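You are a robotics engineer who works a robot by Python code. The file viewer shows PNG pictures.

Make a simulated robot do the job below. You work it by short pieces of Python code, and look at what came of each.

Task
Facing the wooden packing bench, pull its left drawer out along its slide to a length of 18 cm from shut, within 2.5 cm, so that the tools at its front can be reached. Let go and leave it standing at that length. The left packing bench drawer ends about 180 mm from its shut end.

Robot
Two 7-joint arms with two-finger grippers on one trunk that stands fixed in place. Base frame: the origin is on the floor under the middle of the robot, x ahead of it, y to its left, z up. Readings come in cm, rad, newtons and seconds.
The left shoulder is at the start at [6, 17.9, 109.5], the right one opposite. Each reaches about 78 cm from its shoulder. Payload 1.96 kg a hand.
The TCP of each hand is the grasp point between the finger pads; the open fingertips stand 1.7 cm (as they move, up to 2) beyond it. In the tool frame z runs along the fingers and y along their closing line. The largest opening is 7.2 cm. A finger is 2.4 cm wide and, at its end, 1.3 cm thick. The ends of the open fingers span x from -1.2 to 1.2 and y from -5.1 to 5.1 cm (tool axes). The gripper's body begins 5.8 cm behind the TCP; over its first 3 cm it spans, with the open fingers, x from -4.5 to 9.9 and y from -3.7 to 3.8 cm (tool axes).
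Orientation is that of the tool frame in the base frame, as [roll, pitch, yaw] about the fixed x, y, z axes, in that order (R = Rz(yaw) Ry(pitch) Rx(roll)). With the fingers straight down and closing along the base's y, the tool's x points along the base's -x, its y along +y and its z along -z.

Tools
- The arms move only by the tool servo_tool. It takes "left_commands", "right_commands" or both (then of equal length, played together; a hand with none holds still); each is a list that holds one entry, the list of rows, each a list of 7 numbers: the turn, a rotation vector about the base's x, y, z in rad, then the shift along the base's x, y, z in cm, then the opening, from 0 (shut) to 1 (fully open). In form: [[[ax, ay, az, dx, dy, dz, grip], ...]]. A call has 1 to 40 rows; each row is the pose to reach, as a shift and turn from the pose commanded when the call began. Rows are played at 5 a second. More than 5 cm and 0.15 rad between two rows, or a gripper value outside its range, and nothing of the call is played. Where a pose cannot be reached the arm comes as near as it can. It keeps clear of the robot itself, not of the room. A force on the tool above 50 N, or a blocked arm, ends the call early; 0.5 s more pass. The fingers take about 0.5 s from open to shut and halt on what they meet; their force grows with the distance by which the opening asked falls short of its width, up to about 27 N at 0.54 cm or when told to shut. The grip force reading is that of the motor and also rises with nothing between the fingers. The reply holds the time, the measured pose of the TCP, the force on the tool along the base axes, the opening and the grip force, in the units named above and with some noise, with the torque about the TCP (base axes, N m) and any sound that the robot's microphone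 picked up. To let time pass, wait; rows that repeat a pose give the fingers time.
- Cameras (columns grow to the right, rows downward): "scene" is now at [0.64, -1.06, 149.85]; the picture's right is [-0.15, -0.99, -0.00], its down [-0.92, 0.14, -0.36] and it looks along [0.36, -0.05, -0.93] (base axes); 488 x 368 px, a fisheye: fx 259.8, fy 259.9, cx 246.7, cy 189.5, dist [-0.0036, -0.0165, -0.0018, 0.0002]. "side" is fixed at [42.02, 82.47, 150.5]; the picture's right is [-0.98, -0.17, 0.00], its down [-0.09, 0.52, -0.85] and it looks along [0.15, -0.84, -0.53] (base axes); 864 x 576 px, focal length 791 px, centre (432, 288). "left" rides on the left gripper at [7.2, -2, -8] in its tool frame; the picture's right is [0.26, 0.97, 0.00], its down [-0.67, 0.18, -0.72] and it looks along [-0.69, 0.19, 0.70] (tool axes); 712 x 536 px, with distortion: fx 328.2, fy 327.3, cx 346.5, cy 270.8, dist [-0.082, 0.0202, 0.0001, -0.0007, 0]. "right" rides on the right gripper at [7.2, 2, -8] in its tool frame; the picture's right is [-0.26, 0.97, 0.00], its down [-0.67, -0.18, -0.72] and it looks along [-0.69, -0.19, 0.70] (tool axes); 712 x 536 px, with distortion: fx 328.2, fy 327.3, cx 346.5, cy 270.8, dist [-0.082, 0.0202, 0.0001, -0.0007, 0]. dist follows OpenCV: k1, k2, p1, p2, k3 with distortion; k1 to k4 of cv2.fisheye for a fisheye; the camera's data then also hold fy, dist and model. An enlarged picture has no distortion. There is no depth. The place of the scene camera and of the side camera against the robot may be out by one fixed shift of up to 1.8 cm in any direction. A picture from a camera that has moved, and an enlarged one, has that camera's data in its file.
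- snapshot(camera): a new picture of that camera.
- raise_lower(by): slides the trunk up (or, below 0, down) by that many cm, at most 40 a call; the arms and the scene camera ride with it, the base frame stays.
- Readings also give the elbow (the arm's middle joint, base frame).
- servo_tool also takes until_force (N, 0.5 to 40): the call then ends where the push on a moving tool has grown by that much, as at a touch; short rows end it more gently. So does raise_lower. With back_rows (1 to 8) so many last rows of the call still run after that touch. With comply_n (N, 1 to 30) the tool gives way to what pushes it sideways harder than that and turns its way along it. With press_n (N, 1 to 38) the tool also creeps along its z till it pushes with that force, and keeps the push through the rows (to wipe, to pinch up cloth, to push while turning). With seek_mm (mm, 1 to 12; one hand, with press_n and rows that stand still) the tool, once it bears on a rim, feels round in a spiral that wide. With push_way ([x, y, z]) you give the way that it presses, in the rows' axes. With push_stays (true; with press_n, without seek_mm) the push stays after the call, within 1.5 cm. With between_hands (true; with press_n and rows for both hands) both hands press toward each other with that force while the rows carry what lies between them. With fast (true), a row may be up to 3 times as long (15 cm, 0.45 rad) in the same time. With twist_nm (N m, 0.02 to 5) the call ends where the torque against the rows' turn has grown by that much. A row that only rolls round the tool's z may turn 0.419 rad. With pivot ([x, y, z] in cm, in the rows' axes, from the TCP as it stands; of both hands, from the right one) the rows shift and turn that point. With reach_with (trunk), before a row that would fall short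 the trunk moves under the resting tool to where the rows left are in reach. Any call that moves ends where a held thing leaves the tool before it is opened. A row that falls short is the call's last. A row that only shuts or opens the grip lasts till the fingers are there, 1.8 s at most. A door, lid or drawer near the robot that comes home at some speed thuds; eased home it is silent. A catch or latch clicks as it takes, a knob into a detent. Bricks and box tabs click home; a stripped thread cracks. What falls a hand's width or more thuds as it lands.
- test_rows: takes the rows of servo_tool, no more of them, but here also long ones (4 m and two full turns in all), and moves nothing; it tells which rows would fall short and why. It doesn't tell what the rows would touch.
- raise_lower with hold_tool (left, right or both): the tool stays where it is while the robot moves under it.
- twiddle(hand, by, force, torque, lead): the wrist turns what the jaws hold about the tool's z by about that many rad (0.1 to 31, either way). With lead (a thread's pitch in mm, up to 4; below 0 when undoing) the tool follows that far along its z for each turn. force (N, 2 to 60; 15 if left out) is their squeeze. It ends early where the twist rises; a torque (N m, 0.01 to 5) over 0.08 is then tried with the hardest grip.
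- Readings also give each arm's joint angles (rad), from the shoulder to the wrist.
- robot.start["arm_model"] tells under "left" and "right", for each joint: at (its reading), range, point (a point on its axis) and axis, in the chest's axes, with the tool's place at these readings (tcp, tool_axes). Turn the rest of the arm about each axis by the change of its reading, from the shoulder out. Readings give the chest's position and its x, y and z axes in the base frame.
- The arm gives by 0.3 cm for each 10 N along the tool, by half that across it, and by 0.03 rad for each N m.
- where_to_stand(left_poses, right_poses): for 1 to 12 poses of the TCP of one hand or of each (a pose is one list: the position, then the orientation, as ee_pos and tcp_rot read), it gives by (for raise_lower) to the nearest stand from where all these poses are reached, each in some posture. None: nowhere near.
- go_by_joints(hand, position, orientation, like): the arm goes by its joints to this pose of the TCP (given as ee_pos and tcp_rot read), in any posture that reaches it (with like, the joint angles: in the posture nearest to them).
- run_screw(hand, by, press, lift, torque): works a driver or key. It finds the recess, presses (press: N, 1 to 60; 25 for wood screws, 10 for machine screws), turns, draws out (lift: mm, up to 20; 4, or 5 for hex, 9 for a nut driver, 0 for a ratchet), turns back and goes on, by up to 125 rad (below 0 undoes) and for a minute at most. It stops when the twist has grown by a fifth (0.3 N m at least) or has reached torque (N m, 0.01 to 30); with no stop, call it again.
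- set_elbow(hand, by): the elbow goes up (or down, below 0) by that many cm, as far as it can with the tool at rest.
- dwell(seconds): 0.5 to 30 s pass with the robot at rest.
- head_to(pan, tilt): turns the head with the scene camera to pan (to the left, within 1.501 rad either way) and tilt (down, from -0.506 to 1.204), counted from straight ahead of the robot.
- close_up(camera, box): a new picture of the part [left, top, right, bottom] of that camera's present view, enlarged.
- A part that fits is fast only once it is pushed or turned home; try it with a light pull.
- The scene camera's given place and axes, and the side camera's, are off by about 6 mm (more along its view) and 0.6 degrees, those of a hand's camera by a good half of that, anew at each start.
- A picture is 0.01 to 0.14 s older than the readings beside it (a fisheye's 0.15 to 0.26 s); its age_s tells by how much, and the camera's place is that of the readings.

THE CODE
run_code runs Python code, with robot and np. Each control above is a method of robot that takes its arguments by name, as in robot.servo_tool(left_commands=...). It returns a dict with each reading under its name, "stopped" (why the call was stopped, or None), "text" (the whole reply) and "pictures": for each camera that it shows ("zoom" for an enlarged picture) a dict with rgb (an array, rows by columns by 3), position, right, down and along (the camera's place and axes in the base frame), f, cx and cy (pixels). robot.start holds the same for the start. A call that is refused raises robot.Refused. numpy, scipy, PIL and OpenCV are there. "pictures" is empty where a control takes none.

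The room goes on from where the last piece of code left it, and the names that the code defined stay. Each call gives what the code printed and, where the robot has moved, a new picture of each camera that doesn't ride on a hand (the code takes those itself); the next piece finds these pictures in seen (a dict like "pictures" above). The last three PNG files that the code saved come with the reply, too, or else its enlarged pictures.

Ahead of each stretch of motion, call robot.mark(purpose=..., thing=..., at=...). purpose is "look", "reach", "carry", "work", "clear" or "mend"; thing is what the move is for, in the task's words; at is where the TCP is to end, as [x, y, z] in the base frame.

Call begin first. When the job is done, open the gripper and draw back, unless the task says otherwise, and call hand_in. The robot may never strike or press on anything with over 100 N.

Request:
begin()

```text
The code runs in /workdir/runs/start0.
clock: 0.0
left_ee_pos: [38.64, 11.15, 98.32]
left_tcp_rot: [3.139, -0.002, 3.141]
left_ft_force: [-0.1, -0.2, -0.2]
left_wrist_torque: [0.01, 0.01, -0.01]
left_grip_width: 7.18
left_finger_force: 0.0
left_joint angles: [-0.204, 0.157, -0.002, 2.15, 0.0, 0.834, 0.202]
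left_elbow: [13.48, 15.94, 135.39]
right_ee_pos: [47.38, -31.75, 96.54]
right_tcp_rot: [3.141, 0.0, -3.141]
right_ft_force: [0.0, -0.8, -0.4]
right_wrist_torque: [0.02, 0.01, 0.01]
right_grip_width: 7.19
right_finger_force: 0.0
right_joint angles: [0.344, 0.506, 0.024, 1.702, -0.014, 0.934, -0.316]
right_elbow: [21.11, -23.28, 131.42]
trunk travel left (down, up): [-64.0, 35.0]
chest position: [0.17, 0.03, 109.51]
chest axes: [[1.0, 0.0, -0.0017], [0.0, 1.0, 0.0006], [0.0017, -0.0006, 1.0]]
head pan, tilt: [-0.152, 1.201]
at 0 s; pictures: scene, side
```

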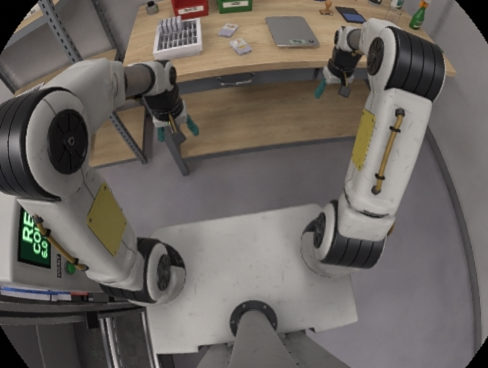

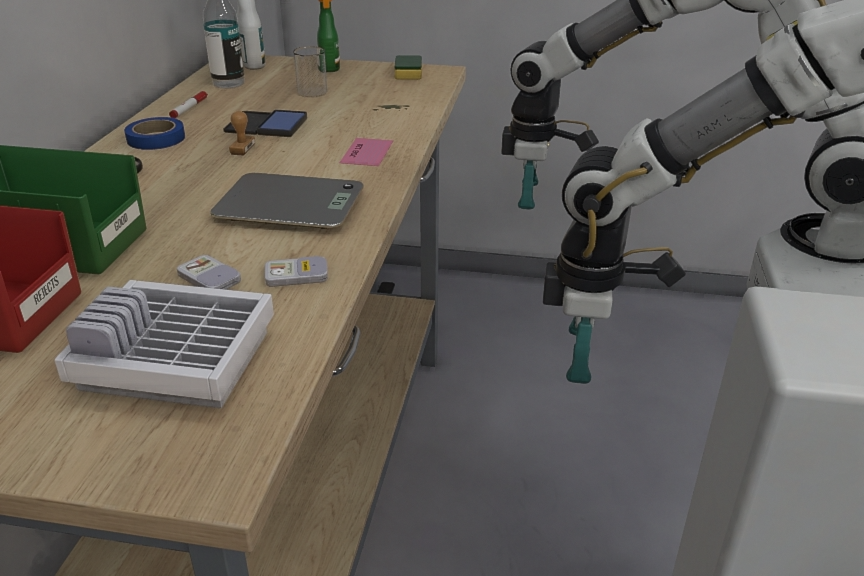

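```python
from PIL import Image
import json
print(robot.start.keys())
for k,p in robot.start['pictures'].items():
    print(k,{a:b for a,b in p.items() if a!='rgb'})
print(robot.start['arm_model'])
a=robot.close_up(camera='scene',box=[160,30,320,150])
b=robot.close_up(camera='side',box=[280,290,430,390])
c=robot.close_up(camera='scene',box=[100,0,480,230])
Z={}
for n,r in (('a',a),('b',b),('c',c)):
    p=r['pictures']['zoom'];Z[n]=p
    print(r['text'])
    print(n,p['rgb'].shape,{a:b for a,b in p.items() if a!='rgb'})
    Image.fromarray(p['rgb']).save(n+'.png')
```

```text
dict_keys(['stopped', 'text', 'clock', 'left_ee_pos', 'left_tcp_rot', 'left_ft_force', 'left_wrist_torque', 'left_grip_width', 'left_finger_force', 'left_joint angles', 'left_elbow', 'right_ee_pos', 'right_tcp_rot', 'right_ft_force', 'right_wrist_torque', 'right_grip_width', 'right_finger_force', 'right_joint angles', 'right_elbow', 'trunk travel left (down, up)', 'chest position', 'chest axes', 'head pan, tilt', 'pictures', 'arm_model'])
scene {'position': array([  0.64,  -1.06, 149.85]), 'right': array([-1.511e-01, -9.885e-01, -3.000e-04]), 'down': array([-0.922 ,  0.141 , -0.3607]), 'along': array([ 0.3566, -0.0542, -0.9327]), 'f': 259.8, 'cx': 246.7, 'cy': 189.5, 'fy': 259.9, 'dist': array([-0.0036, -0.0165, -0.0018,  0.0002]), 'model': 'fisheye', 'age_s': 0.189}
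right {'position': array([ 39.97, -29.75, 104.62]), 'right': array([0.2622, 0.965 , 0.0014]), 'down': array([ 0.6749, -0.1844,  0.7144]), 'along': array([ 0.6897, -0.1864, -0.6997]), 'f': 328.2, 'cx': 346.5, 'cy': 270.8, 'fy': 327.3, 'dist': array([-0.082 ,  0.0202,  0.0001, -0.0007,  0.    ]), 'model': 'radial', 'age_s': 0.057}
left {'position': array([ 31.39,   9.17, 106.26]), 'right': array([-2.625e-01,  9.649e-01,  7.000e-04]), 'down': array([0.6752, 0.1832, 0.7146]), 'along': array([ 0.6893,  0.188 , -0.6996]), 'f': 328.2, 'cx': 346.5, 'cy': 270.8, 'fy': 327.3, 'dist': array([-0.082 ,  0.0202,  0.0001, -0.0007,  0.    ]), 'model': 'radial', 'age_s': 0.026}
side {'position': array([ 42.02,  82.47, 150.5 ]), 'right': array([-0.9848, -0.1735,  0.    ]), 'down': array([-0.0918,  0.521 , -0.8486]), 'along': array([ 0.1472, -0.8357, -0.529 ]), 'f': 791.3, 'cx': 432.0, 'cy': 288.0, 'age_s': 0.039}
{'left': {'at': [-0.20473, 0.1576, -0.00157, 2.14972, 0.00017, 0.83374, 0.20298], 'range': [[-2.25147, 2.25147], [-0.31416, 2.70526], [-2.56563, 2.56563], [0.03491, 2.56563], [-2.86234, 2.86234], [-2.00713, 0.95993], [-3.00197, 3.00197]], 'point': [[5.83, 17.91, -9.96], [5.81, 17.92, 0.04], [7.04, 17.66, 8.04], [13.26, 16.38, 26.17], [22.81, 14.41, 22.02], [38.28, 11.23, 7.75], [38.3, 11.23, 0.75]], 'axis': [[-0.0017, 0.0006, 1.0], [0.2033, 0.9791, -0.0002], [-0.152, 0.0313, -0.9879], [0.2017, 0.9794, 0.0], [-0.7268, 0.1497, 0.6703], [0.2016, 0.9795, 0.0], [-0.0023, 0.0005, 1.0]], 'slides': [False, False, False, False, False, False, False], 'tcp': [38.33, 11.22, -11.05], 'tool_axes': [[-1.0, 0.0001, -0.0023], [0.0001, 1.0, -0.0005], [0.0023, -0.0005, -1.0]]}, 'right': {'at': [0.34453, 0.50615, 0.02409, 1.7017, -0.01379, 0.93305, -0.31538], 'range': [[-2.25147, 2.25147], [-0.31416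, 2.70526], [-2.56563, 2.56563], [0.03491, 2.56563], [-2.86234, 2.86234], [-2.00713, 0.95993], [-3.00197, 3.00197]], 'point': [[5.83, -17.8, -9.94], [5.81, -17.79, 0.06], [9.5, -19.12, 7.15], [20.97, -23.15, 22.02], [30.57, -26.33, 18.86], [46.86, -31.63, 6.23], [46.88, -31.64, -0.77]], 'axis': [[0.0017, -0.0006, -1.0], [0.3378, 0.9412, 0.0001], [0.4549, -0.1633, 0.8755], [0.3179, 0.948, 0.0117], [0.7654, -0.2493, -0.5933], [0.3102, 0.9507, 0.0006], [0.0027, -0.0002, -1.0]], 'slides': [False, False, False, False, False, False, False], 'tcp': [46.91, -31.64, -12.57], 'tool_axes': [[-1.0, 0.0, -0.0027], [0.0, 1.0, -0.0002], [0.0027, -0.0002, -1.0]]}}
2.53 times; it has an f, cx and cy of its own
a (488, 488, 3) {'position': array([  0.64,  -1.06, 149.85]), 'right': array([-1.511e-01, -9.885e-01, -3.000e-04]), 'down': array([-0.922 ,  0.141 , -0.3607]), 'along': array([ 0.3566, -0.0542, -0.9327]), 'f': 658.2, 'cx': 266.0, 'cy': 539.0, 'age_s': 0.189}
5.76 times; it has an f, cx and cy of its own
b (576, 864, 3) {'position': array([ 42.02,  82.47, 150.5 ]), 'right': array([-0.9848, -0.1735,  0.    ]), 'down': array([-0.0918,  0.521 , -0.8486]), 'along': array([ 0.1472, -0.8357, -0.529 ]), 'f': 4557.7, 'cx': 875.5, 'cy': -11.5, 'age_s': 0.039}
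0.63 times; it has an f, cx and cy of its own
c (488, 488, 3) {'position': array([  0.64,  -1.06, 149.85]), 'right': array([-1.511e-01, -9.885e-01, -3.000e-04]), 'down': array([-0.922 ,  0.141 , -0.3607]), 'along': array([ 0.3566, -0.0542, -0.9327]), 'f': 163.8, 'cx': 136.5, 'cy': 351.0, 'age_s': 0.189}
at 0 s; pictures: a.png, b.png, c.png
```

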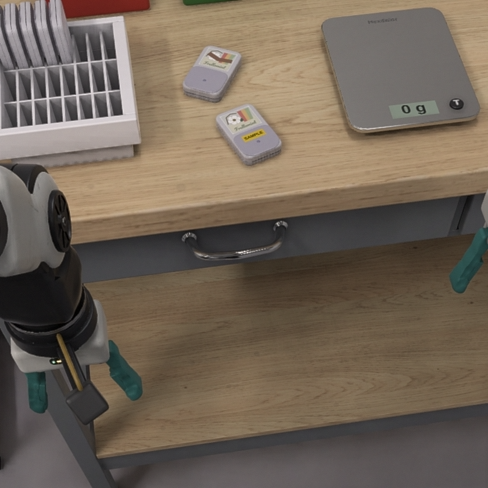

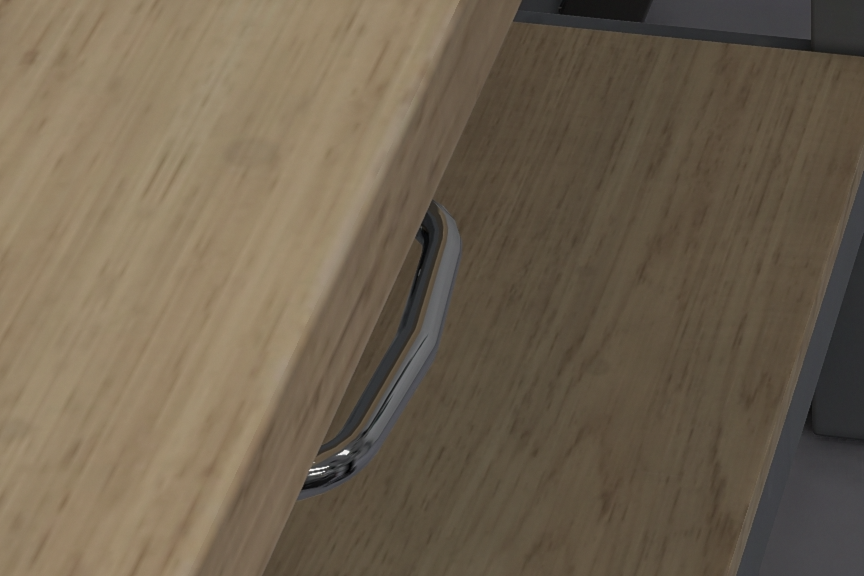

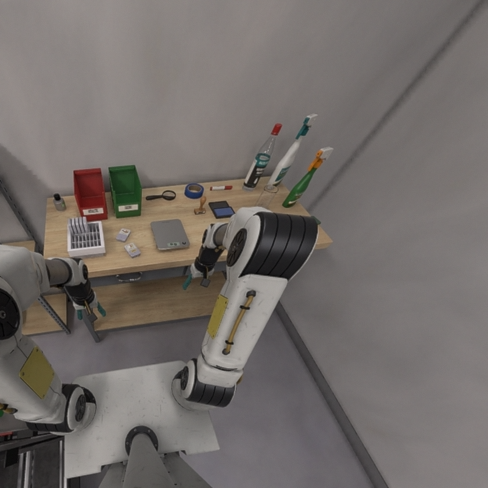

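```python
L0=robot.snapshot(camera='left')['pictures']['left']
R0=robot.snapshot(camera='right')['pictures']['right']
Image.fromarray(L0['rgb']).save('l.png');Image.fromarray(R0['rgb']).save('r.png')
a2=robot.close_up(camera='scene',box=[205,52,265,112])['pictures']['zoom']
Image.fromarray(a2['rgb']).resize((976,976),Image.LANCZOS).save('a2.png')
print({a:b for a,b in a2.items() if a!='rgb'})
```

```text
{'position': array([  0.64,  -1.06, 149.85]), 'right': array([-1.511e-01, -9.885e-01, -3.000e-04]), 'down': array([-0.922 ,  0.141 , -0.3607]), 'along': array([ 0.3566, -0.0542, -0.9327]), 'f': 1715.9, 'cx': 331.0, 'cy': 1016.1, 'age_s': 0.189}
at 0 s; pictures: l.png, r.png, a2.png
```

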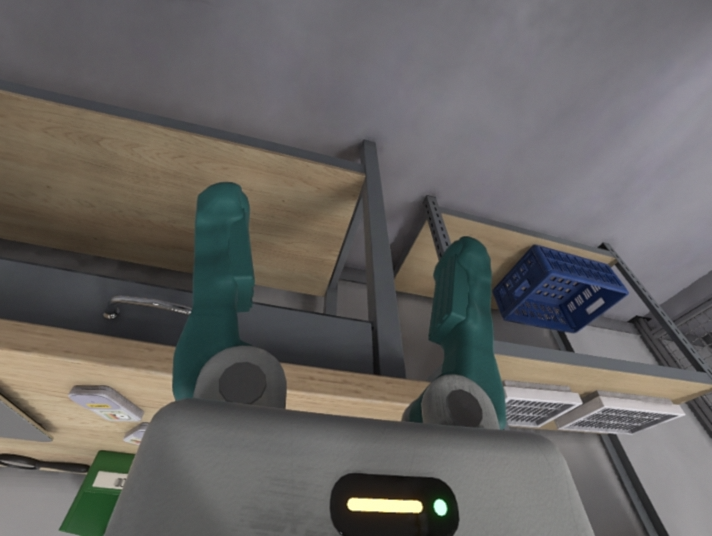

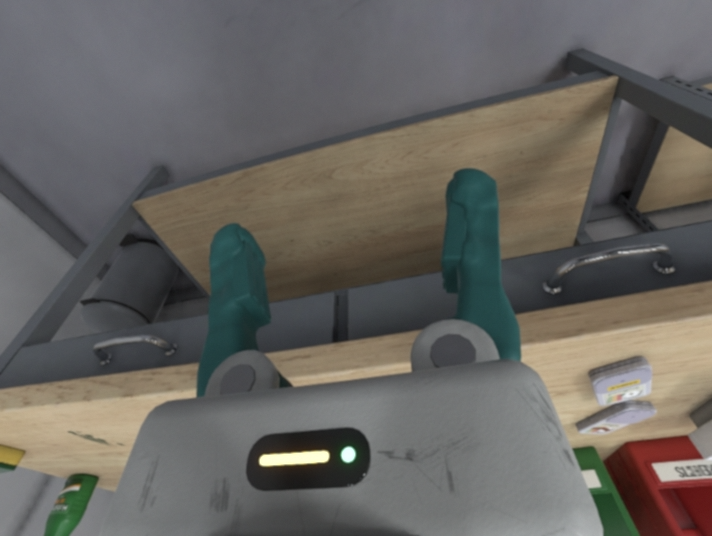

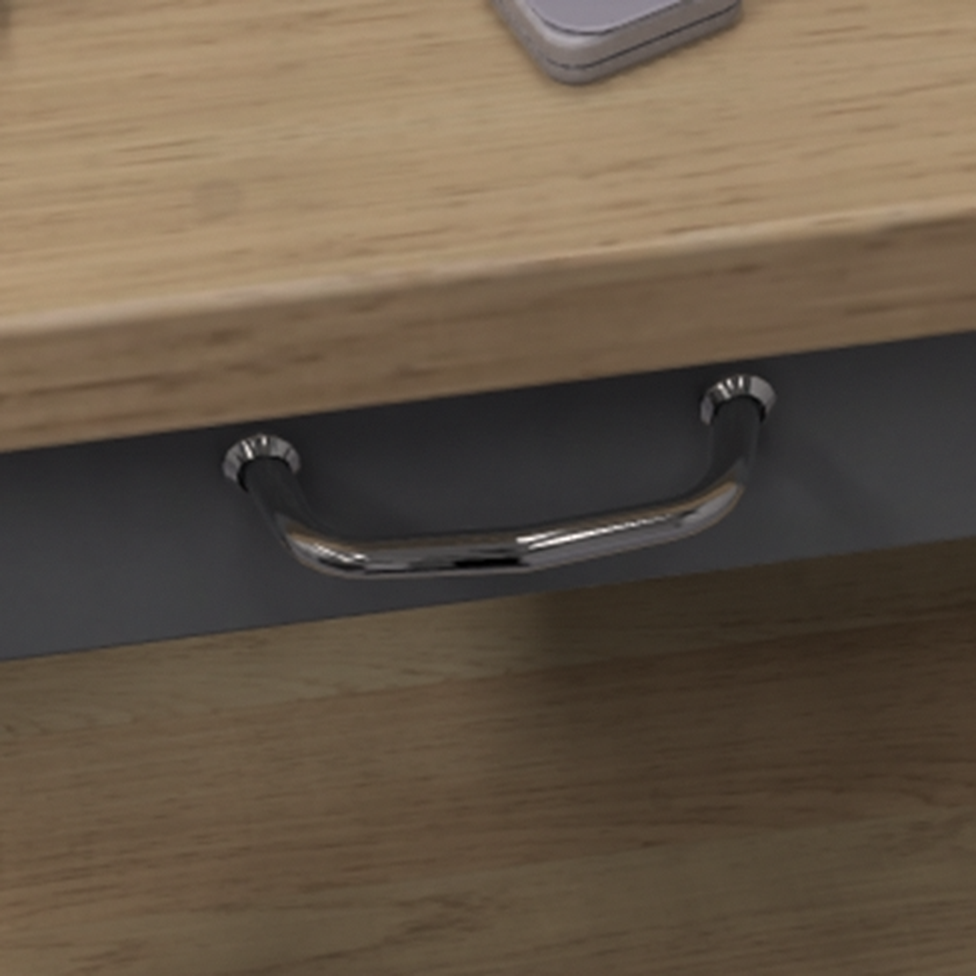

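```python
lz=robot.close_up(camera='left',box=[80,255,220,360])['pictures']['zoom']
rz=robot.close_up(camera='right',box=[525,205,695,333])['pictures']['zoom']
rz2=robot.close_up(camera='right',box=[260,250,430,378])['pictures']['zoom']
for n,p in (('lz',lz),('rz',rz),('rz2',rz2)):
    Image.fromarray(p['rgb']).save(n+'.png');print(n,p['rgb'].shape,{a:b for a,b in p.items() if a!='rgb'})
```

```text
lz (539, 712, 3) {'position': array([ 31.39,   9.17, 106.26]), 'right': array([-2.625e-01,  9.649e-01,  7.000e-04]), 'down': array([0.6752, 0.1832, 0.7146]), 'along': array([ 0.6893,  0.188 , -0.6996]), 'f': 1527.0, 'cx': 1307.2, 'cy': 88.5, 'age_s': 0.026}
rz (539, 712, 3) {'position': array([ 39.97, -29.75, 104.62]), 'right': array([0.2622, 0.965 , 0.0014]), 'down': array([ 0.6749, -0.1844,  0.7144]), 'along': array([ 0.6897, -0.1864, -0.6997]), 'f': 1201.6, 'cx': -670.3, 'cy': 276.8, 'age_s': 0.057}
rz2 (539, 712, 3) {'position': array([ 39.97, -29.75, 104.62]), 'right': array([0.2622, 0.965 , 0.0014]), 'down': array([ 0.6749, -0.1844,  0.7144]), 'along': array([ 0.6897, -0.1864, -0.6997]), 'f': 1354.8, 'cx': 361.9, 'cy': 87.5, 'age_s': 0.057}
at 0 s; pictures: lz.png, rz.png, rz2.png
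```

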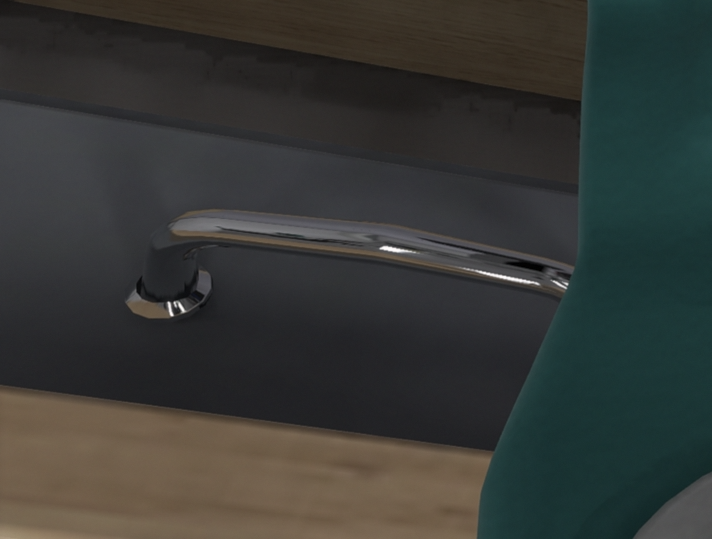

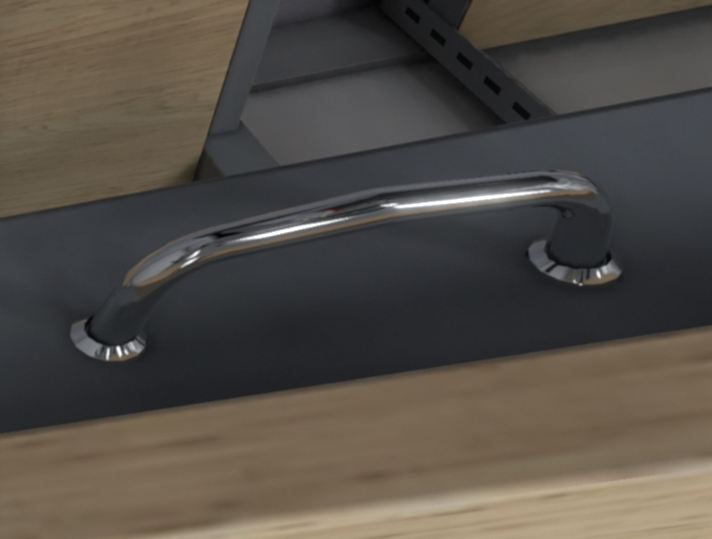

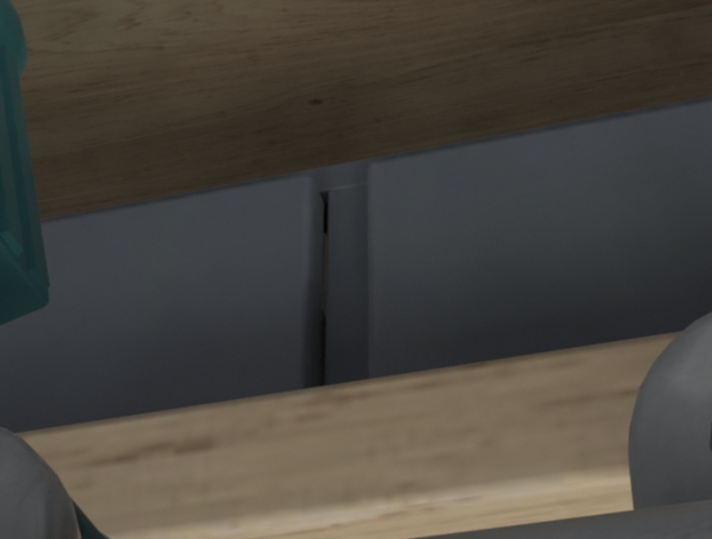

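```python
import cv2
def ray(p,u,v):
    if p.get('model')=='fisheye':
        K=np.array([[p['f'],0,p['cx']],[0,p['fy'],p['cy']],[0,0,1]])
        x,y=cv2.fisheye.undistortPoints(np.array([[[u,v]]],float),K,np.array(p['dist']))[0,0]
    elif p.get('model')=='radial':
        K=np.array([[p['f'],0,p['cx']],[0,p['fy'],p['cy']],[0,0,1]])
        x,y=cv2.undistortPoints(np.array([[[u,v]]],float),K,np.array(p['dist']))[0,0]
    else:
        x=(u-p['cx'])/p['f'];y=(v-p['cy'])/p['f']
    d=p['along']+x*p['right']+y*p['down']
    return np.array(p['position'],float),d/np.linalg.norm(d)
def tri(rs):
    A=sum(np.eye(3)-np.outer(d,d) for o,d in rs);b=sum((np.eye(3)-np.outer(d,d))@o for o,d in rs)
    X=np.linalg.solve(A,b)
    return X.round(2),[round(float(np.linalg.norm(np.cross(X-o,d))),2) for o,d in rs]
def proj(p,X):
    v=np.array(X,float)-p['position'];c=np.array([v@p['right'],v@p['down'],v@p['along']])
    K=np.array([[p['f'],0,p['cx']],[0,p.get('fy',p['f']),p['cy']],[0,0,1]])
    if p.get('model')=='fisheye': return cv2.fisheye.projectPoints(c.reshape(1,1,3),np.zeros(3),np.zeros(3),K,np.array(p['dist']))[0].ravel()
    return cv2.projectPoints(c.reshape(1,1,3),np.zeros(3),np.zeros(3),K,np.array(p.get('dist',np.zeros(5))))[0].ravel()
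fr=[ray(lz,168,293),ray(rz,108,338),ray(a2,738/2,403/2)]
fl=[ray(rz,575,260),ray(a2,262/2,463/2)]
mid=[ray(lz,385,244),ray(rz,383,204),ray(a2,525/2,552/2),ray(Z['b'],418,338)]
print('foot right',tri(fr),tri(fr[:2]),tri(fr[1:]))
print('foot left',tri(fl))
print('mid',tri(mid),tri(mid[:2]),tri(mid[:3]))
rz3=robot.close_up(camera='right',box=[70,300,200,398])['pictures']['zoom']
lz3=robot.close_up(camera='left',box=[280,280,440,400])['pictures']['zoom']
sz3=robot.close_up(camera='side',box=[350,115,500,215])['pictures']['zoom']
for n,p in (('rz3',rz3),('lz3',lz3),('sz3',sz3)):
    Image.fromarray(p['rgb']).save(n+'.png')
```

```text
foot right (array([ 74.02, -13.64,  79.51]), [0.59, 0.22, 0.69]) (array([ 74.37, -13.26,  79.38]), [0.21, 0.21]) (array([ 72.66, -14.08,  80.45]), [0.05, 0.05])
foot left (array([73.06, -1.38, 80.  ]), [0.01, 0.01])
mid (array([69.37, -7.49, 80.38]), [1.05, 0.45, 0.65, 1.25]) (array([70.13, -6.81, 79.46]), [0.24, 0.24]) (array([69.74, -7.24, 79.6 ]), [0.66, 0.17, 0.72])
at 0 s; pictures: rz3.png, lz3.png, sz3.png
```

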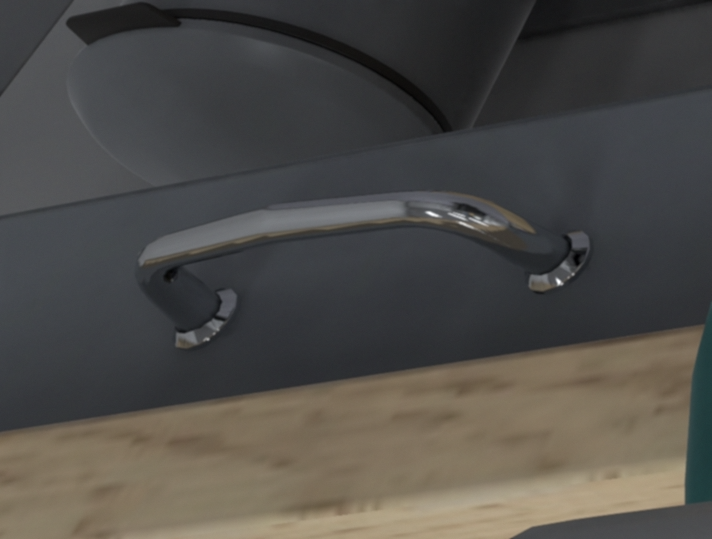

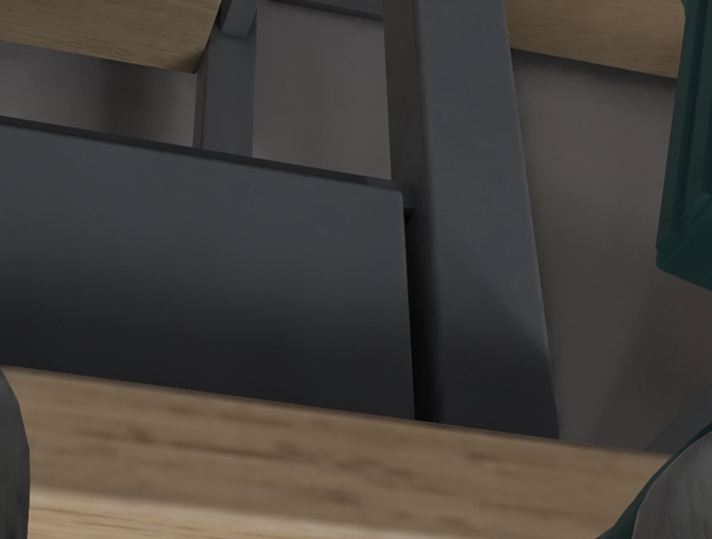

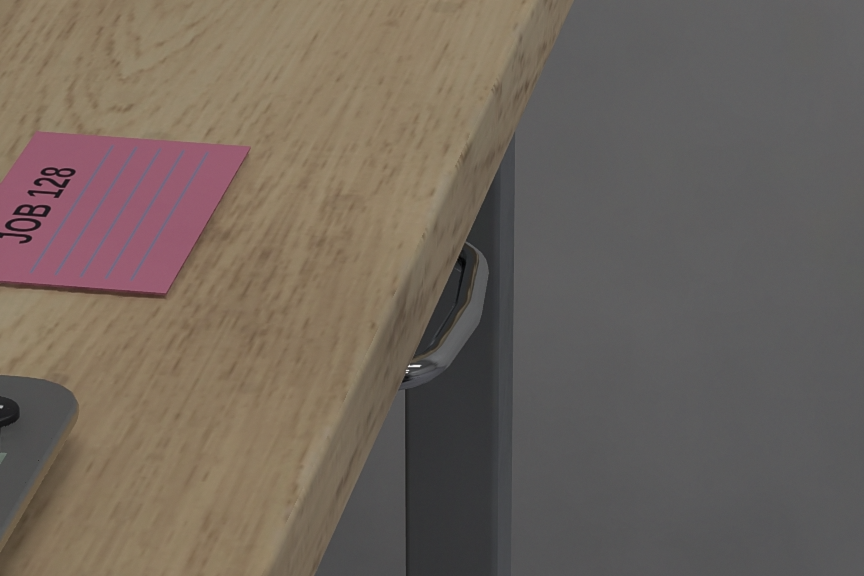

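```python
def onz(p,u,v,z):
    o,d=ray(p,u,v);return (o+d*(z-o[2])/d[2])
def onx(p,u,v,x):
    o,d=ray(p,u,v);return (o+d*(x-o[0])/d[0])
def head(p,a,b,z=80):
    A=onz(p,*a,z);B=onz(p,*b,z);d=B-A
    if d[1]<0:d=-d
    return A.round(2),B.round(2),round(float(np.degrees(np.arctan2(-d[0],d[1]))),2)
S0=robot.start['pictures']['side'];C0=robot.start['pictures']['scene']
print('feet L drawer',head(rz,(108,338),(575,260),79.4))
print('feet R drawer',head(rz3,(205,318),(559,261),79.4))
print('mid L',onz(rz,383,204,79.4),'mid R',onz(rz3,268,222,79.4))
print('side mid L',onz(Z['b'],418,338,81),'side mid R',onz(sz3,467,318,81))
print('top lower edge rz',head(rz,(0,433),(712,325),87))
print('top lower edge rz2',head(rz2,(25,432),(675,333),87))
print('top lower edge rz3',head(rz3,(0,431),(700,325),87))
print('top lower edge lz',head(lz,(0,384),(490,451),87))
print('top lower edge lz3',head(lz3,(5,365),(665,454),87))
print('top lower edge a2',head(a2,(0,226),(488,165),87))
print('side edge',head(S0,(248,530),(466,66),90))
print('drawer lower edge rz',head(rz,(0,219),(712,88),72))
print('drawer lower edge rz2',head(rz2,(375,165),(712,103),72),head(rz2,(50,220),(310,178),72))
print('drawer lower edge rz3',head(rz3,(0,218),(712,89),72))
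print('drawer lower edge lz',head(lz,(0,99),(575,193),72),head(lz3,(0,124),(398,192),72))
```

```text
feet L drawer (array([ 74.  , -13.41,  79.4 ]), array([73.87, -0.68, 79.4 ]), 0.6)
feet R drawer (array([ 74.26, -79.21,  79.4 ]), array([ 74.25, -66.36,  79.4 ]), 0.04)
mid L [69.84448332 -6.9468329  79.4       ] mid R [ 70.17845292 -73.07214943  79.4       ]
side mid L [69.98201229 -8.58620041 81.        ] side mid R [ 69.98283522 -75.1221417   81.        ]
top lower edge rz (array([ 66.83, -20.22,  87.  ]), array([66.78, -5.63, 87.  ]), 0.2)
top lower edge rz2 (array([ 67.03, -45.84,  87.  ]), array([ 66.95, -29.65,  87.  ]), 0.29)
top lower edge rz3 (array([ 67.13, -73.45,  87.  ]), array([ 67.06, -54.06,  87.  ]), 0.21)
top lower edge lz (array([ 67.2 , -11.48,  87.  ]), array([67.35, -1.18, 87.  ]), -0.83)
top lower edge lz3 (array([67.45, 10.89, 87.  ]), array([67.65, 30.4 , 87.  ]), -0.59)
top lower edge a2 (array([67.08,  4.81, 87.  ]), array([ 67.35, -18.95,  87.  ]), 0.66)
side edge (array([68.73, 33.67, 90.  ]), array([  69.19, -123.27,   90.  ]), 0.17)
drawer lower edge rz (array([ 75.71, -13.7 ,  72.  ]), array([75.61,  8.6 , 72.  ]), 0.27)
drawer lower edge rz2 (array([ 76.16, -39.04,  72.  ]), array([ 76.08, -26.88,  72.  ]), 0.34) (array([ 75.96, -51.83,  72.  ]), array([ 76.23, -41.54,  72.  ]), -1.46)
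drawer lower edge rz3 (array([ 76.19, -95.16,  72.  ]), array([ 76.13, -65.07,  72.  ]), 0.1)
drawer lower edge lz (array([ 76.66, -22.21,  72.  ]), array([76.72, -4.62, 72.  ]), -0.2) (array([76.85,  9.75, 72.  ]), array([77.1 , 25.99, 72.  ]), -0.91)
at 0 s; pictures: none, as the robot has not moved
```

```python
from scipy.spatial.transform import Rotation as Rot
def Rof(r): return Rot.from_euler('xyz',r).as_matrix()
def Rgoal(pitch,side):
    z=np.array([np.cos(pitch),0,-np.sin(pitch)]);x=np.array([0,side,0.]);y=np.cross(z,x)
    return np.column_stack([x,y,z])
p0=np.array(robot.start['right_ee_pos']);Rs=Rof(robot.start['right_tcp_rot'])
H=np.array([70.1,-6.9,79.45])
for pitch in (0,12,20):
  for side in (-1,1):
    Rg=Rgoal(np.radians(pitch),side);rv=Rot.from_matrix(Rg@Rs.T).as_rotvec()
    pts=[H-9*Rg[:,2],H+0.4*Rg[:,2],H+[-9,0,0],H+[-18,0,0],H+[-18,0,0]-8*Rg[:,2]]
    rows=[[*rv,*(q-p0),0.6] for q in pts]
    print(pitch,side,np.linalg.norm(rv).round(2),robot.test_rows(right_commands=[rows])['text'])
```

```text
0 -1 2.09 right hand would fall short: row 4, 5 (row 4: the arm would meet the robot's body; short by 7.1 cm and 0.0 rad; another posture of the arm reaches the last pose; with reach_with the robot looks for a place from which the rows are in reach)
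0 1 2.09 right hand would fall short: row 1 (row 1: the arm would meet the robot's body; short by 0.8 cm and 0.052 rad; another posture of the arm reaches the last pose; with reach_with the robot looks for a place from which the rows are in reach)
12 -1 1.98 right hand would fall short: row 5 (row 5: the arm would meet the other arm; short by 5.8 cm and 0.0 rad; another posture of the arm reaches the last pose; with reach_with the robot looks for a place from which the rows are in reach)
12 1 1.98 every row is in reach
20 -1 1.91 every row is in reach
20 1 1.91 every row is in reach
at 0 s; pictures: scene, side
```

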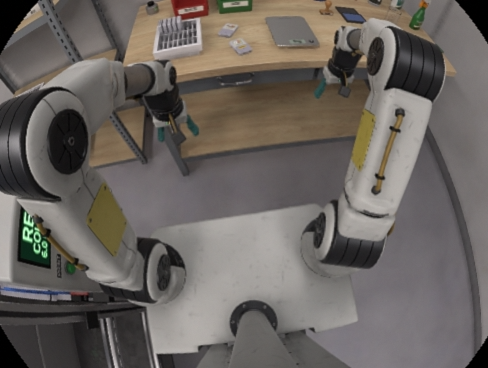

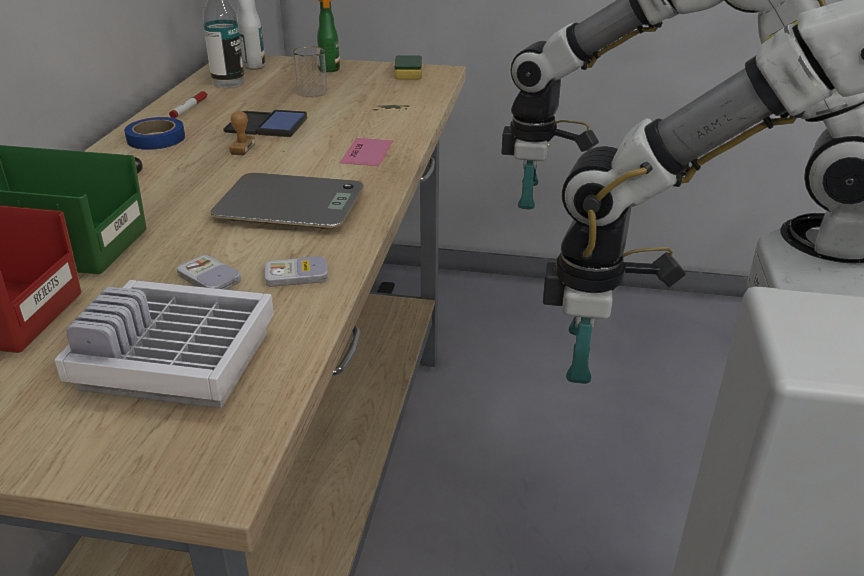

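```python
Rg=Rgoal(np.radians(20),-1);rv=Rot.from_matrix(Rg@Rs.T).as_rotvec()
pre=H-8*Rg[:,2]
def ease(n):
    t=np.arange(1,n+1)/n;return 0.5-0.5*np.cos(np.pi*t)
rows=[[*(rv*s),*((pre-p0)*s),1-0.4*s] for s in ease(21)]
rows=np.array(rows).tolist()
rest=[[*rv,*(q-p0),0.6] for q in (H+0.4*Rg[:,2],H+[-9,0,0],H+[-18,0,0],H+[-18,0,0]-8*Rg[:,2])]
t=robot.test_rows(right_commands=[rows+np.array(rest).tolist()])['text'];print(t)
if 'every row' in t:
    robot.mark(purpose='reach',thing='left drawer handle of the packing bench',at=pre.round(1).tolist())
    r=robot.servo_tool(right_commands=[rows]);print(r['text'])
    R1=robot.snapshot(camera='right')['pictures']['right'];L1=robot.snapshot(camera='left')['pictures']['left']
    Image.fromarray(R1['rgb']).save('r.png');Image.fromarray(L1['rgb']).save('l.png')
    print(proj(R1,H),proj(R1,[74.2,-13.3,79.45]),proj(R1,[74.2,-0.6,79.45]))
```

```text
every row is in reach
clock: 6.0
left_ee_pos: [38.73, 11.14, 98.23]
left_tcp_rot: [3.139, -0.002, 3.141]
left_ft_force: [-0.1, 0.0, 0.1]
left_wrist_torque: [0.03, 0.01, 0.01]
left_grip_width: 7.18
left_finger_force: 0.0
left_joint angles: [-0.206, 0.159, -0.002, 2.149, 0.0, 0.836, 0.204]
left_elbow: [13.48, 15.94, 135.39]
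right_ee_pos: [62.35, -6.86, 82.34]
right_tcp_rot: [-1.924, -0.001, -1.572]
right_ft_force: [-0.2, -0.4, -0.5]
right_wrist_torque: [-0.01, 0.0, -0.01]
right_grip_width: 4.44
right_finger_force: 0.1
right_joint angles: [-1.175, 1.758, -1.112, 1.637, 0.288, -0.522, -0.269]
right_elbow: [19.31, 5.07, 102.84]
right joints allow a turn about the tool's z of: [6.283, 0.0]
trunk travel left (down, up): [-64.0, 35.0]
chest position: [0.18, -0.01, 109.62]
chest axes: [[1.0, 0.0, -0.0017], [0.0, 1.0, -0.0006], [0.0017, 0.0006, 1.0]]
head pan, tilt: [-0.152, 1.201]
[348.10308131 145.7321636 ] [286.71749677   1.74439688] [351.19575277 206.60796916]
at 6 s; pictures: scene, side, r.png, l.png
```

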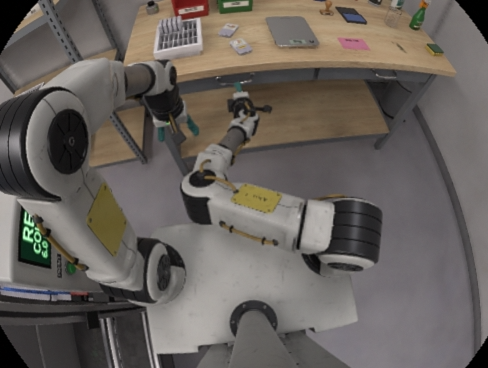

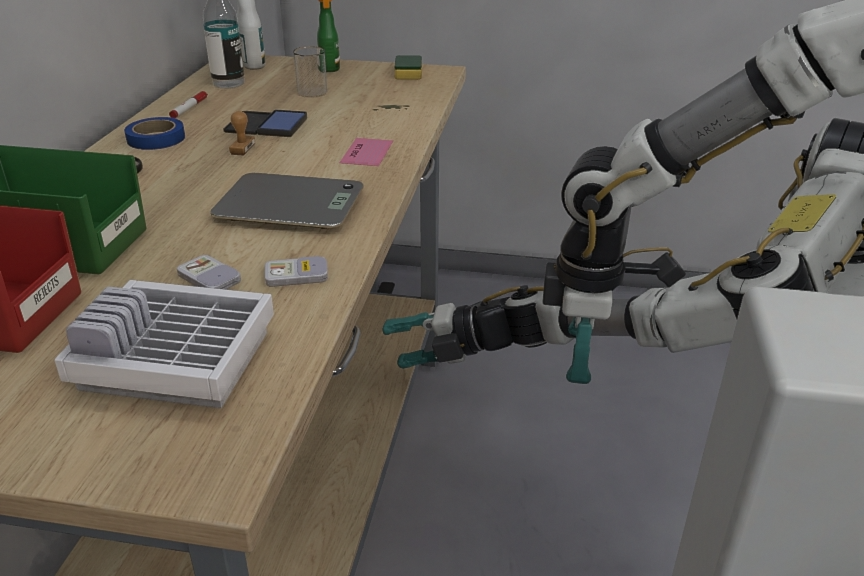

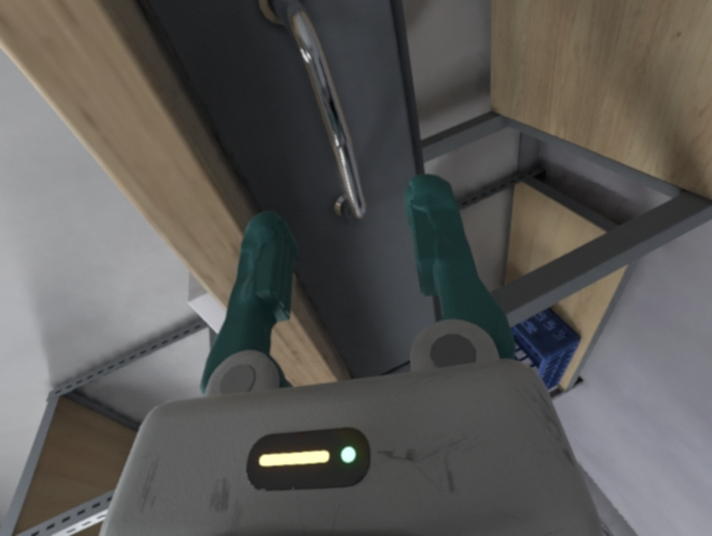

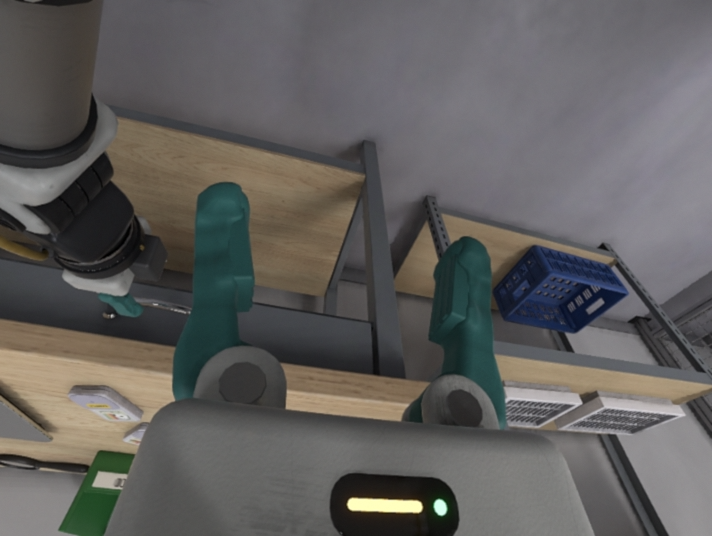

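```python
rz4=robot.close_up(camera='right',box=[170,0,490,240])['pictures']['zoom']
Image.fromarray(rz4['rgb']).save('rz4.png');print({a:b for a,b in rz4.items() if a!='rgb'})
print(proj(rz4,H),proj(rz4,[74.2,-13.3,79.45]),proj(rz4,[74.2,-0.6,79.45]))
```

```text
{'position': array([ 54.05, -14.15,  83.39]), 'right': array([-0.3342,  0.2591, -0.9062]), 'down': array([-0.6082,  0.6753,  0.4173]), 'along': array([ 0.7201,  0.6906, -0.0681]), 'f': 680.9, 'cx': 392.6, 'cy': 602.9, 'age_s': 0.057}
[396.03804003 339.57108351] [262.16313295  12.39848173] [402.39212936 468.92369811]
at 6 s; pictures: rz4.png
```

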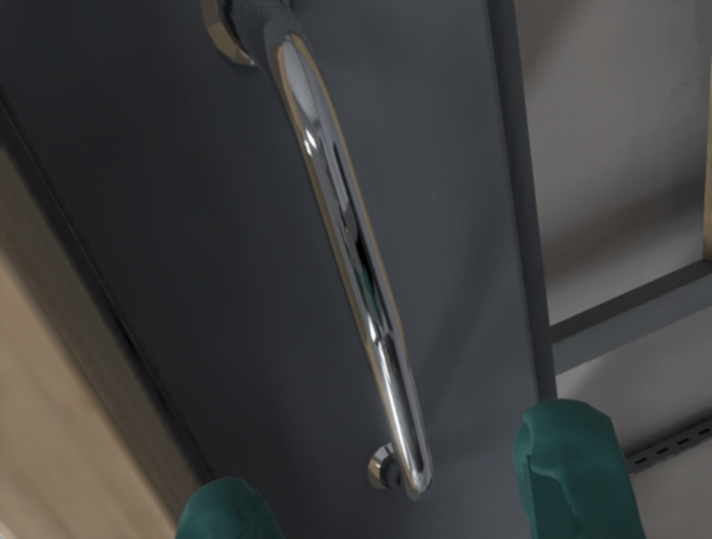

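```python
print('mid',tri([ray(rz4,383,340),ray(rz,383,204)]),tri([ray(rz4,383,340),ray(rz,383,204),ray(lz,385,244)]))
print('fl',tri([ray(rz4,386,466),ray(rz,575,260)]))
print('fr',tri([ray(rz4,248,8),ray(rz,108,338)]))
# bench lower front edge: line along y
for x in (67.5,68,68.5,69):
    print(x,onx(rz,356,379,x).round(2),onx(R1,205,130,x).round(2),onx(lz,245,417,x).round(2))
```

```text
mid (array([69.17, -7.45, 79.98]), [0.01, 0.01]) (array([70.1 , -6.88, 79.6 ]), [0.2, 0.32, 0.19])
fl (array([72.74, -1.8 , 80.25]), [0.12, 0.12])
fr (array([ 73.57, -13.55,  79.79]), [0.09, 0.09])
67.5 [ 67.5  -12.11  86.54] [ 67.5  -10.88  85.15] [67.5  -6.58 86.86]
68 [ 68.   -11.79  86.21] [ 68.   -10.76  85.22] [68.  -6.8 86.6]
68.5 [ 68.5  -11.47  85.88] [ 68.5  -10.64  85.28] [68.5  -7.02 86.33]
69 [ 69.   -11.15  85.55] [ 69.   -10.52  85.35] [69.   -7.24 86.06]
at 6 s; pictures: none, as the robot has not moved
```

```python
G=np.array([70.05,-7.05,79.7]);cur=(np.array(r['right_ee_pos'])+pre)/2
d=G-cur
rows=[[0,0,0,*(d*s),0.6-0.12*min(1,2*s)] for s in np.linspace(0,1,9)[1:]]
rest=[[0,0,0,*(d+q),0.48] for q in (np.array([-9,0,0]),np.array([-18,0,0]),np.array([-18,0,0])-7*Rg[:,2])]
t=robot.test_rows(right_commands=[np.array(rows+rest).tolist()])['text'];print(t)
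if 'every row' in t:
    robot.mark(purpose='reach',thing='left drawer handle of the packing bench',at=G.tolist())
    r=robot.servo_tool(right_commands=[np.array(rows).tolist()],until_force=8);print(r['text'],r['stopped'])
    if not r['stopped'] and np.linalg.norm(np.array(r['right_ee_pos'])-G)<0.6:
        r=robot.servo_tool(right_commands=[[[0,0,0,0,0,0,0]]]);print(r['text'])
    R2=robot.snapshot(camera='right')['pictures']['right'];Image.fromarray(R2['rgb']).save('r.png')
    b2=robot.close_up(camera='side',box=[280,290,430,390])['pictures']['zoom'];Image.fromarray(b2['rgb']).save('b2.png')
```

```text
every row is in reach
clock: 9.7
left_ee_pos: [38.74, 11.13, 98.23]
left_tcp_rot: [3.139, -0.002, 3.141]
left_ft_force: [-0.9, 0.8, -0.6]
left_wrist_torque: [-0.01, -0.02, 0.01]
left_grip_width: 7.18
left_finger_force: 0.1
left_joint angles: [-0.206, 0.157, -0.002, 2.15, 0.0, 0.836, 0.204]
left_elbow: [13.48, 15.94, 135.39]
right_ee_pos: [70.01, -7.03, 79.83]
right_tcp_rot: [-1.918, -0.003, -1.574]
right_ft_force: [-1.0, 0.9, 0.2]
right_wrist_torque: [0.0, 0.0, -0.03]
right_grip_width: 3.39
right_finger_force: 0.0
right_joint angles: [-0.887, 1.885, -1.223, 1.154, 0.365, -0.34, -0.339]
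right_elbow: [24.48, -0.15, 100.29]
right joints allow a turn about the tool's z of: [5.934, 0.0]
trunk travel left (down, up): [-64.0, 35.0]
chest position: [0.22, -0.02, 109.62]
chest axes: [[1.0, 0.0, -0.002], [0.0, 1.0, -0.0004], [0.002, 0.0004, 1.0]]
head pan, tilt: [-0.152, 1.201] None
clock: 10.7
left_ee_pos: [38.74, 11.13, 98.22]
left_tcp_rot: [3.139, -0.002, 3.141]
left_ft_force: [-0.3, 0.0, -0.1]
left_mean force: [-0.09, -0.1, -0.16]
left_wrist_torque: [0.02, -0.02, -0.01]
left_grip_width: 7.18
left_finger_force: 0.0
left_joint angles: [-0.206, 0.157, -0.002, 2.149, 0.0, 0.836, 0.204]
left_elbow: [13.48, 15.94, 135.39]
right_ee_pos: [69.97, -7.04, 79.85]
right_tcp_rot: [-1.917, -0.001, -1.575]
right_ft_force: [2.2, -0.9, 4.6]
right_mean force: [1.32, -0.03, 1.7]
right_wrist_torque: [0.04, -0.02, -0.03]
right_grip_width: 0.39
right_finger_force: 25.4
right_joint angles: [-0.883, 1.885, -1.225, 1.147, 0.368, -0.337, -0.339]
right_elbow: [24.54, -0.44, 100.04]
right joints allow a turn about the tool's z of: [5.934, 0.0]
trunk travel left (down, up): [-64.0, 35.0]
chest position: [0.21, -0.02, 109.63]
chest axes: [[1.0, 0.0, -0.0019], [0.0, 1.0, -0.0005], [0.0019, 0.0005, 1.0]]
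head pan, tilt: [-0.152, 1.201]
at 11 s; pictures: scene, side, r.png, b2.png
```

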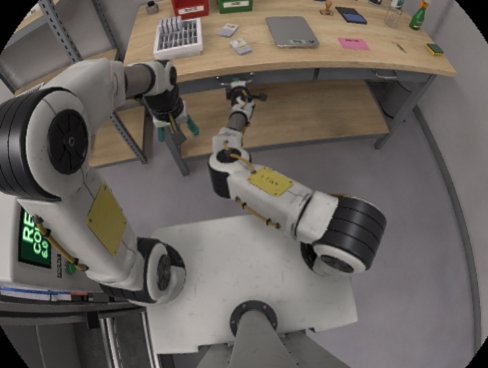

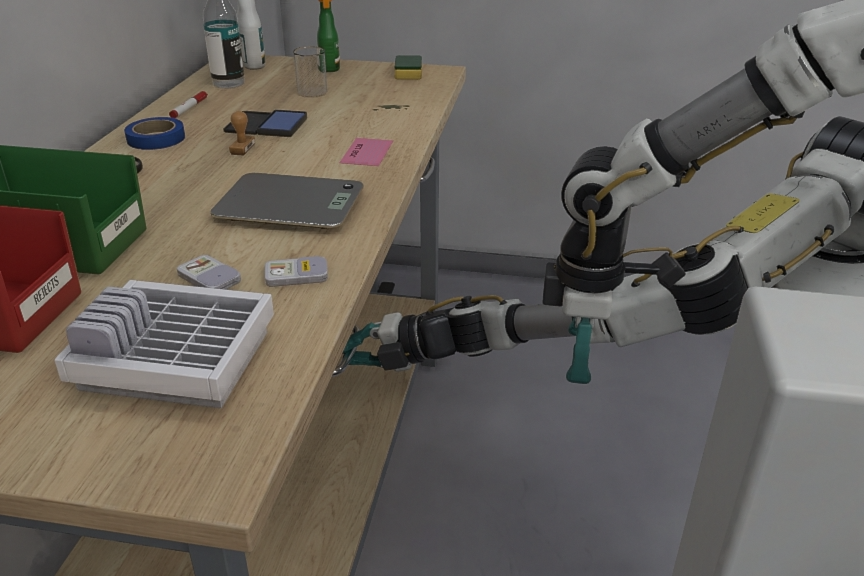

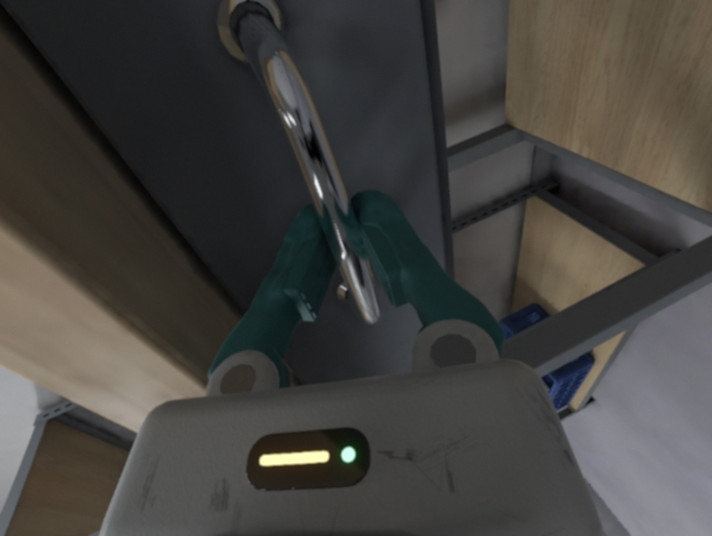

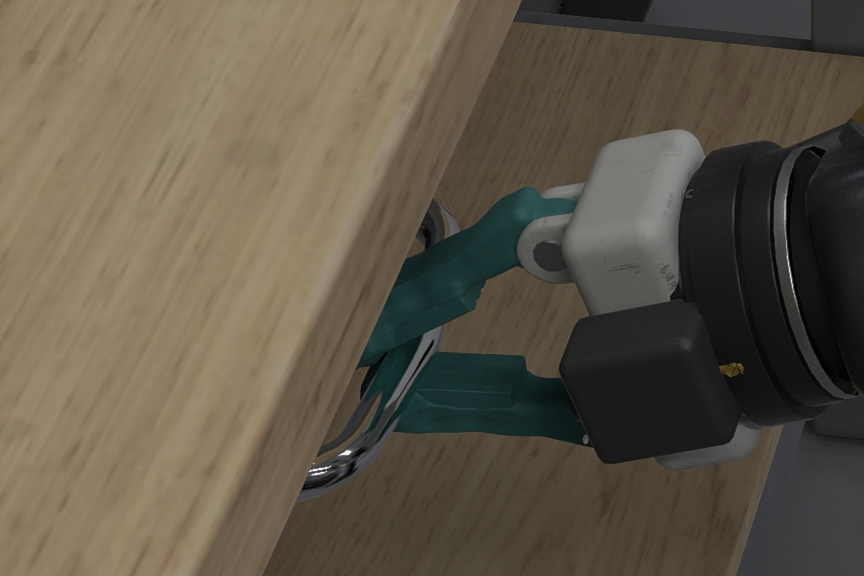

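```python
g0=np.array(r['right_ee_pos'])
rows=[[0,0,0,-18.1*s,0,0,0] for s in ease(16)]
t=robot.test_rows(right_commands=[np.array(rows).tolist()])['text'];print(t)
if 'every row' in t:
    robot.mark(purpose='work',thing='left drawer of the packing bench',at=(g0+[-18,0,0]).round(1).tolist())
    r=robot.servo_tool(right_commands=[np.array(rows).tolist()],until_force=35,comply_n=12);print(r['text'],r['stopped'])
    print('moved',np.array(r['right_ee_pos'])-g0)
    R3=robot.snapshot(camera='right')['pictures']['right'];Image.fromarray(R3['rgb']).save('r.png')
    b3=robot.close_up(camera='side',box=[380,270,560,390])['pictures']['zoom'];Image.fromarray(b3['rgb']).save('b2.png')
```

```text
every row is in reach
clock: 18.8
left_ee_pos: [38.74, 11.14, 98.23]
left_tcp_rot: [3.139, -0.002, 3.141]
left_ft_force: [0.8, 0.2, 0.1]
left_wrist_torque: [0.0, 0.04, 0.0]
left_grip_width: 7.18
left_finger_force: 0.0
left_joint angles: [-0.206, 0.159, -0.002, 2.147, 0.0, 0.838, 0.204]
left_elbow: [13.48, 15.94, 135.39]
right_ee_pos: [51.9, -6.87, 79.87]
right_tcp_rot: [-1.914, 0.001, -1.574]
right_ft_force: [3.4, -0.2, 2.2]
right_wrist_torque: [0.19, -0.05, 0.02]
right_grip_width: 0.39
right_finger_force: 25.1
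right_joint angles: [-1.344, 1.609, -0.838, 1.976, 0.585, -0.738, -0.585]
right_elbow: [14.47, 8.01, 106.11]
right joints allow a turn about the tool's z of: [6.283, 0.0]
trunk travel left (down, up): [-64.0, 35.0]
chest position: [0.16, -0.01, 109.58]
chest axes: [[1.0, 0.0, -0.0015], [0.0, 1.0, -0.0006], [0.0015, 0.0006, 1.0]]
head pan, tilt: [-0.152, 1.201] None
moved [-18.07   0.17   0.02]
at 19 s; pictures: scene, side, r.png, b2.png
```

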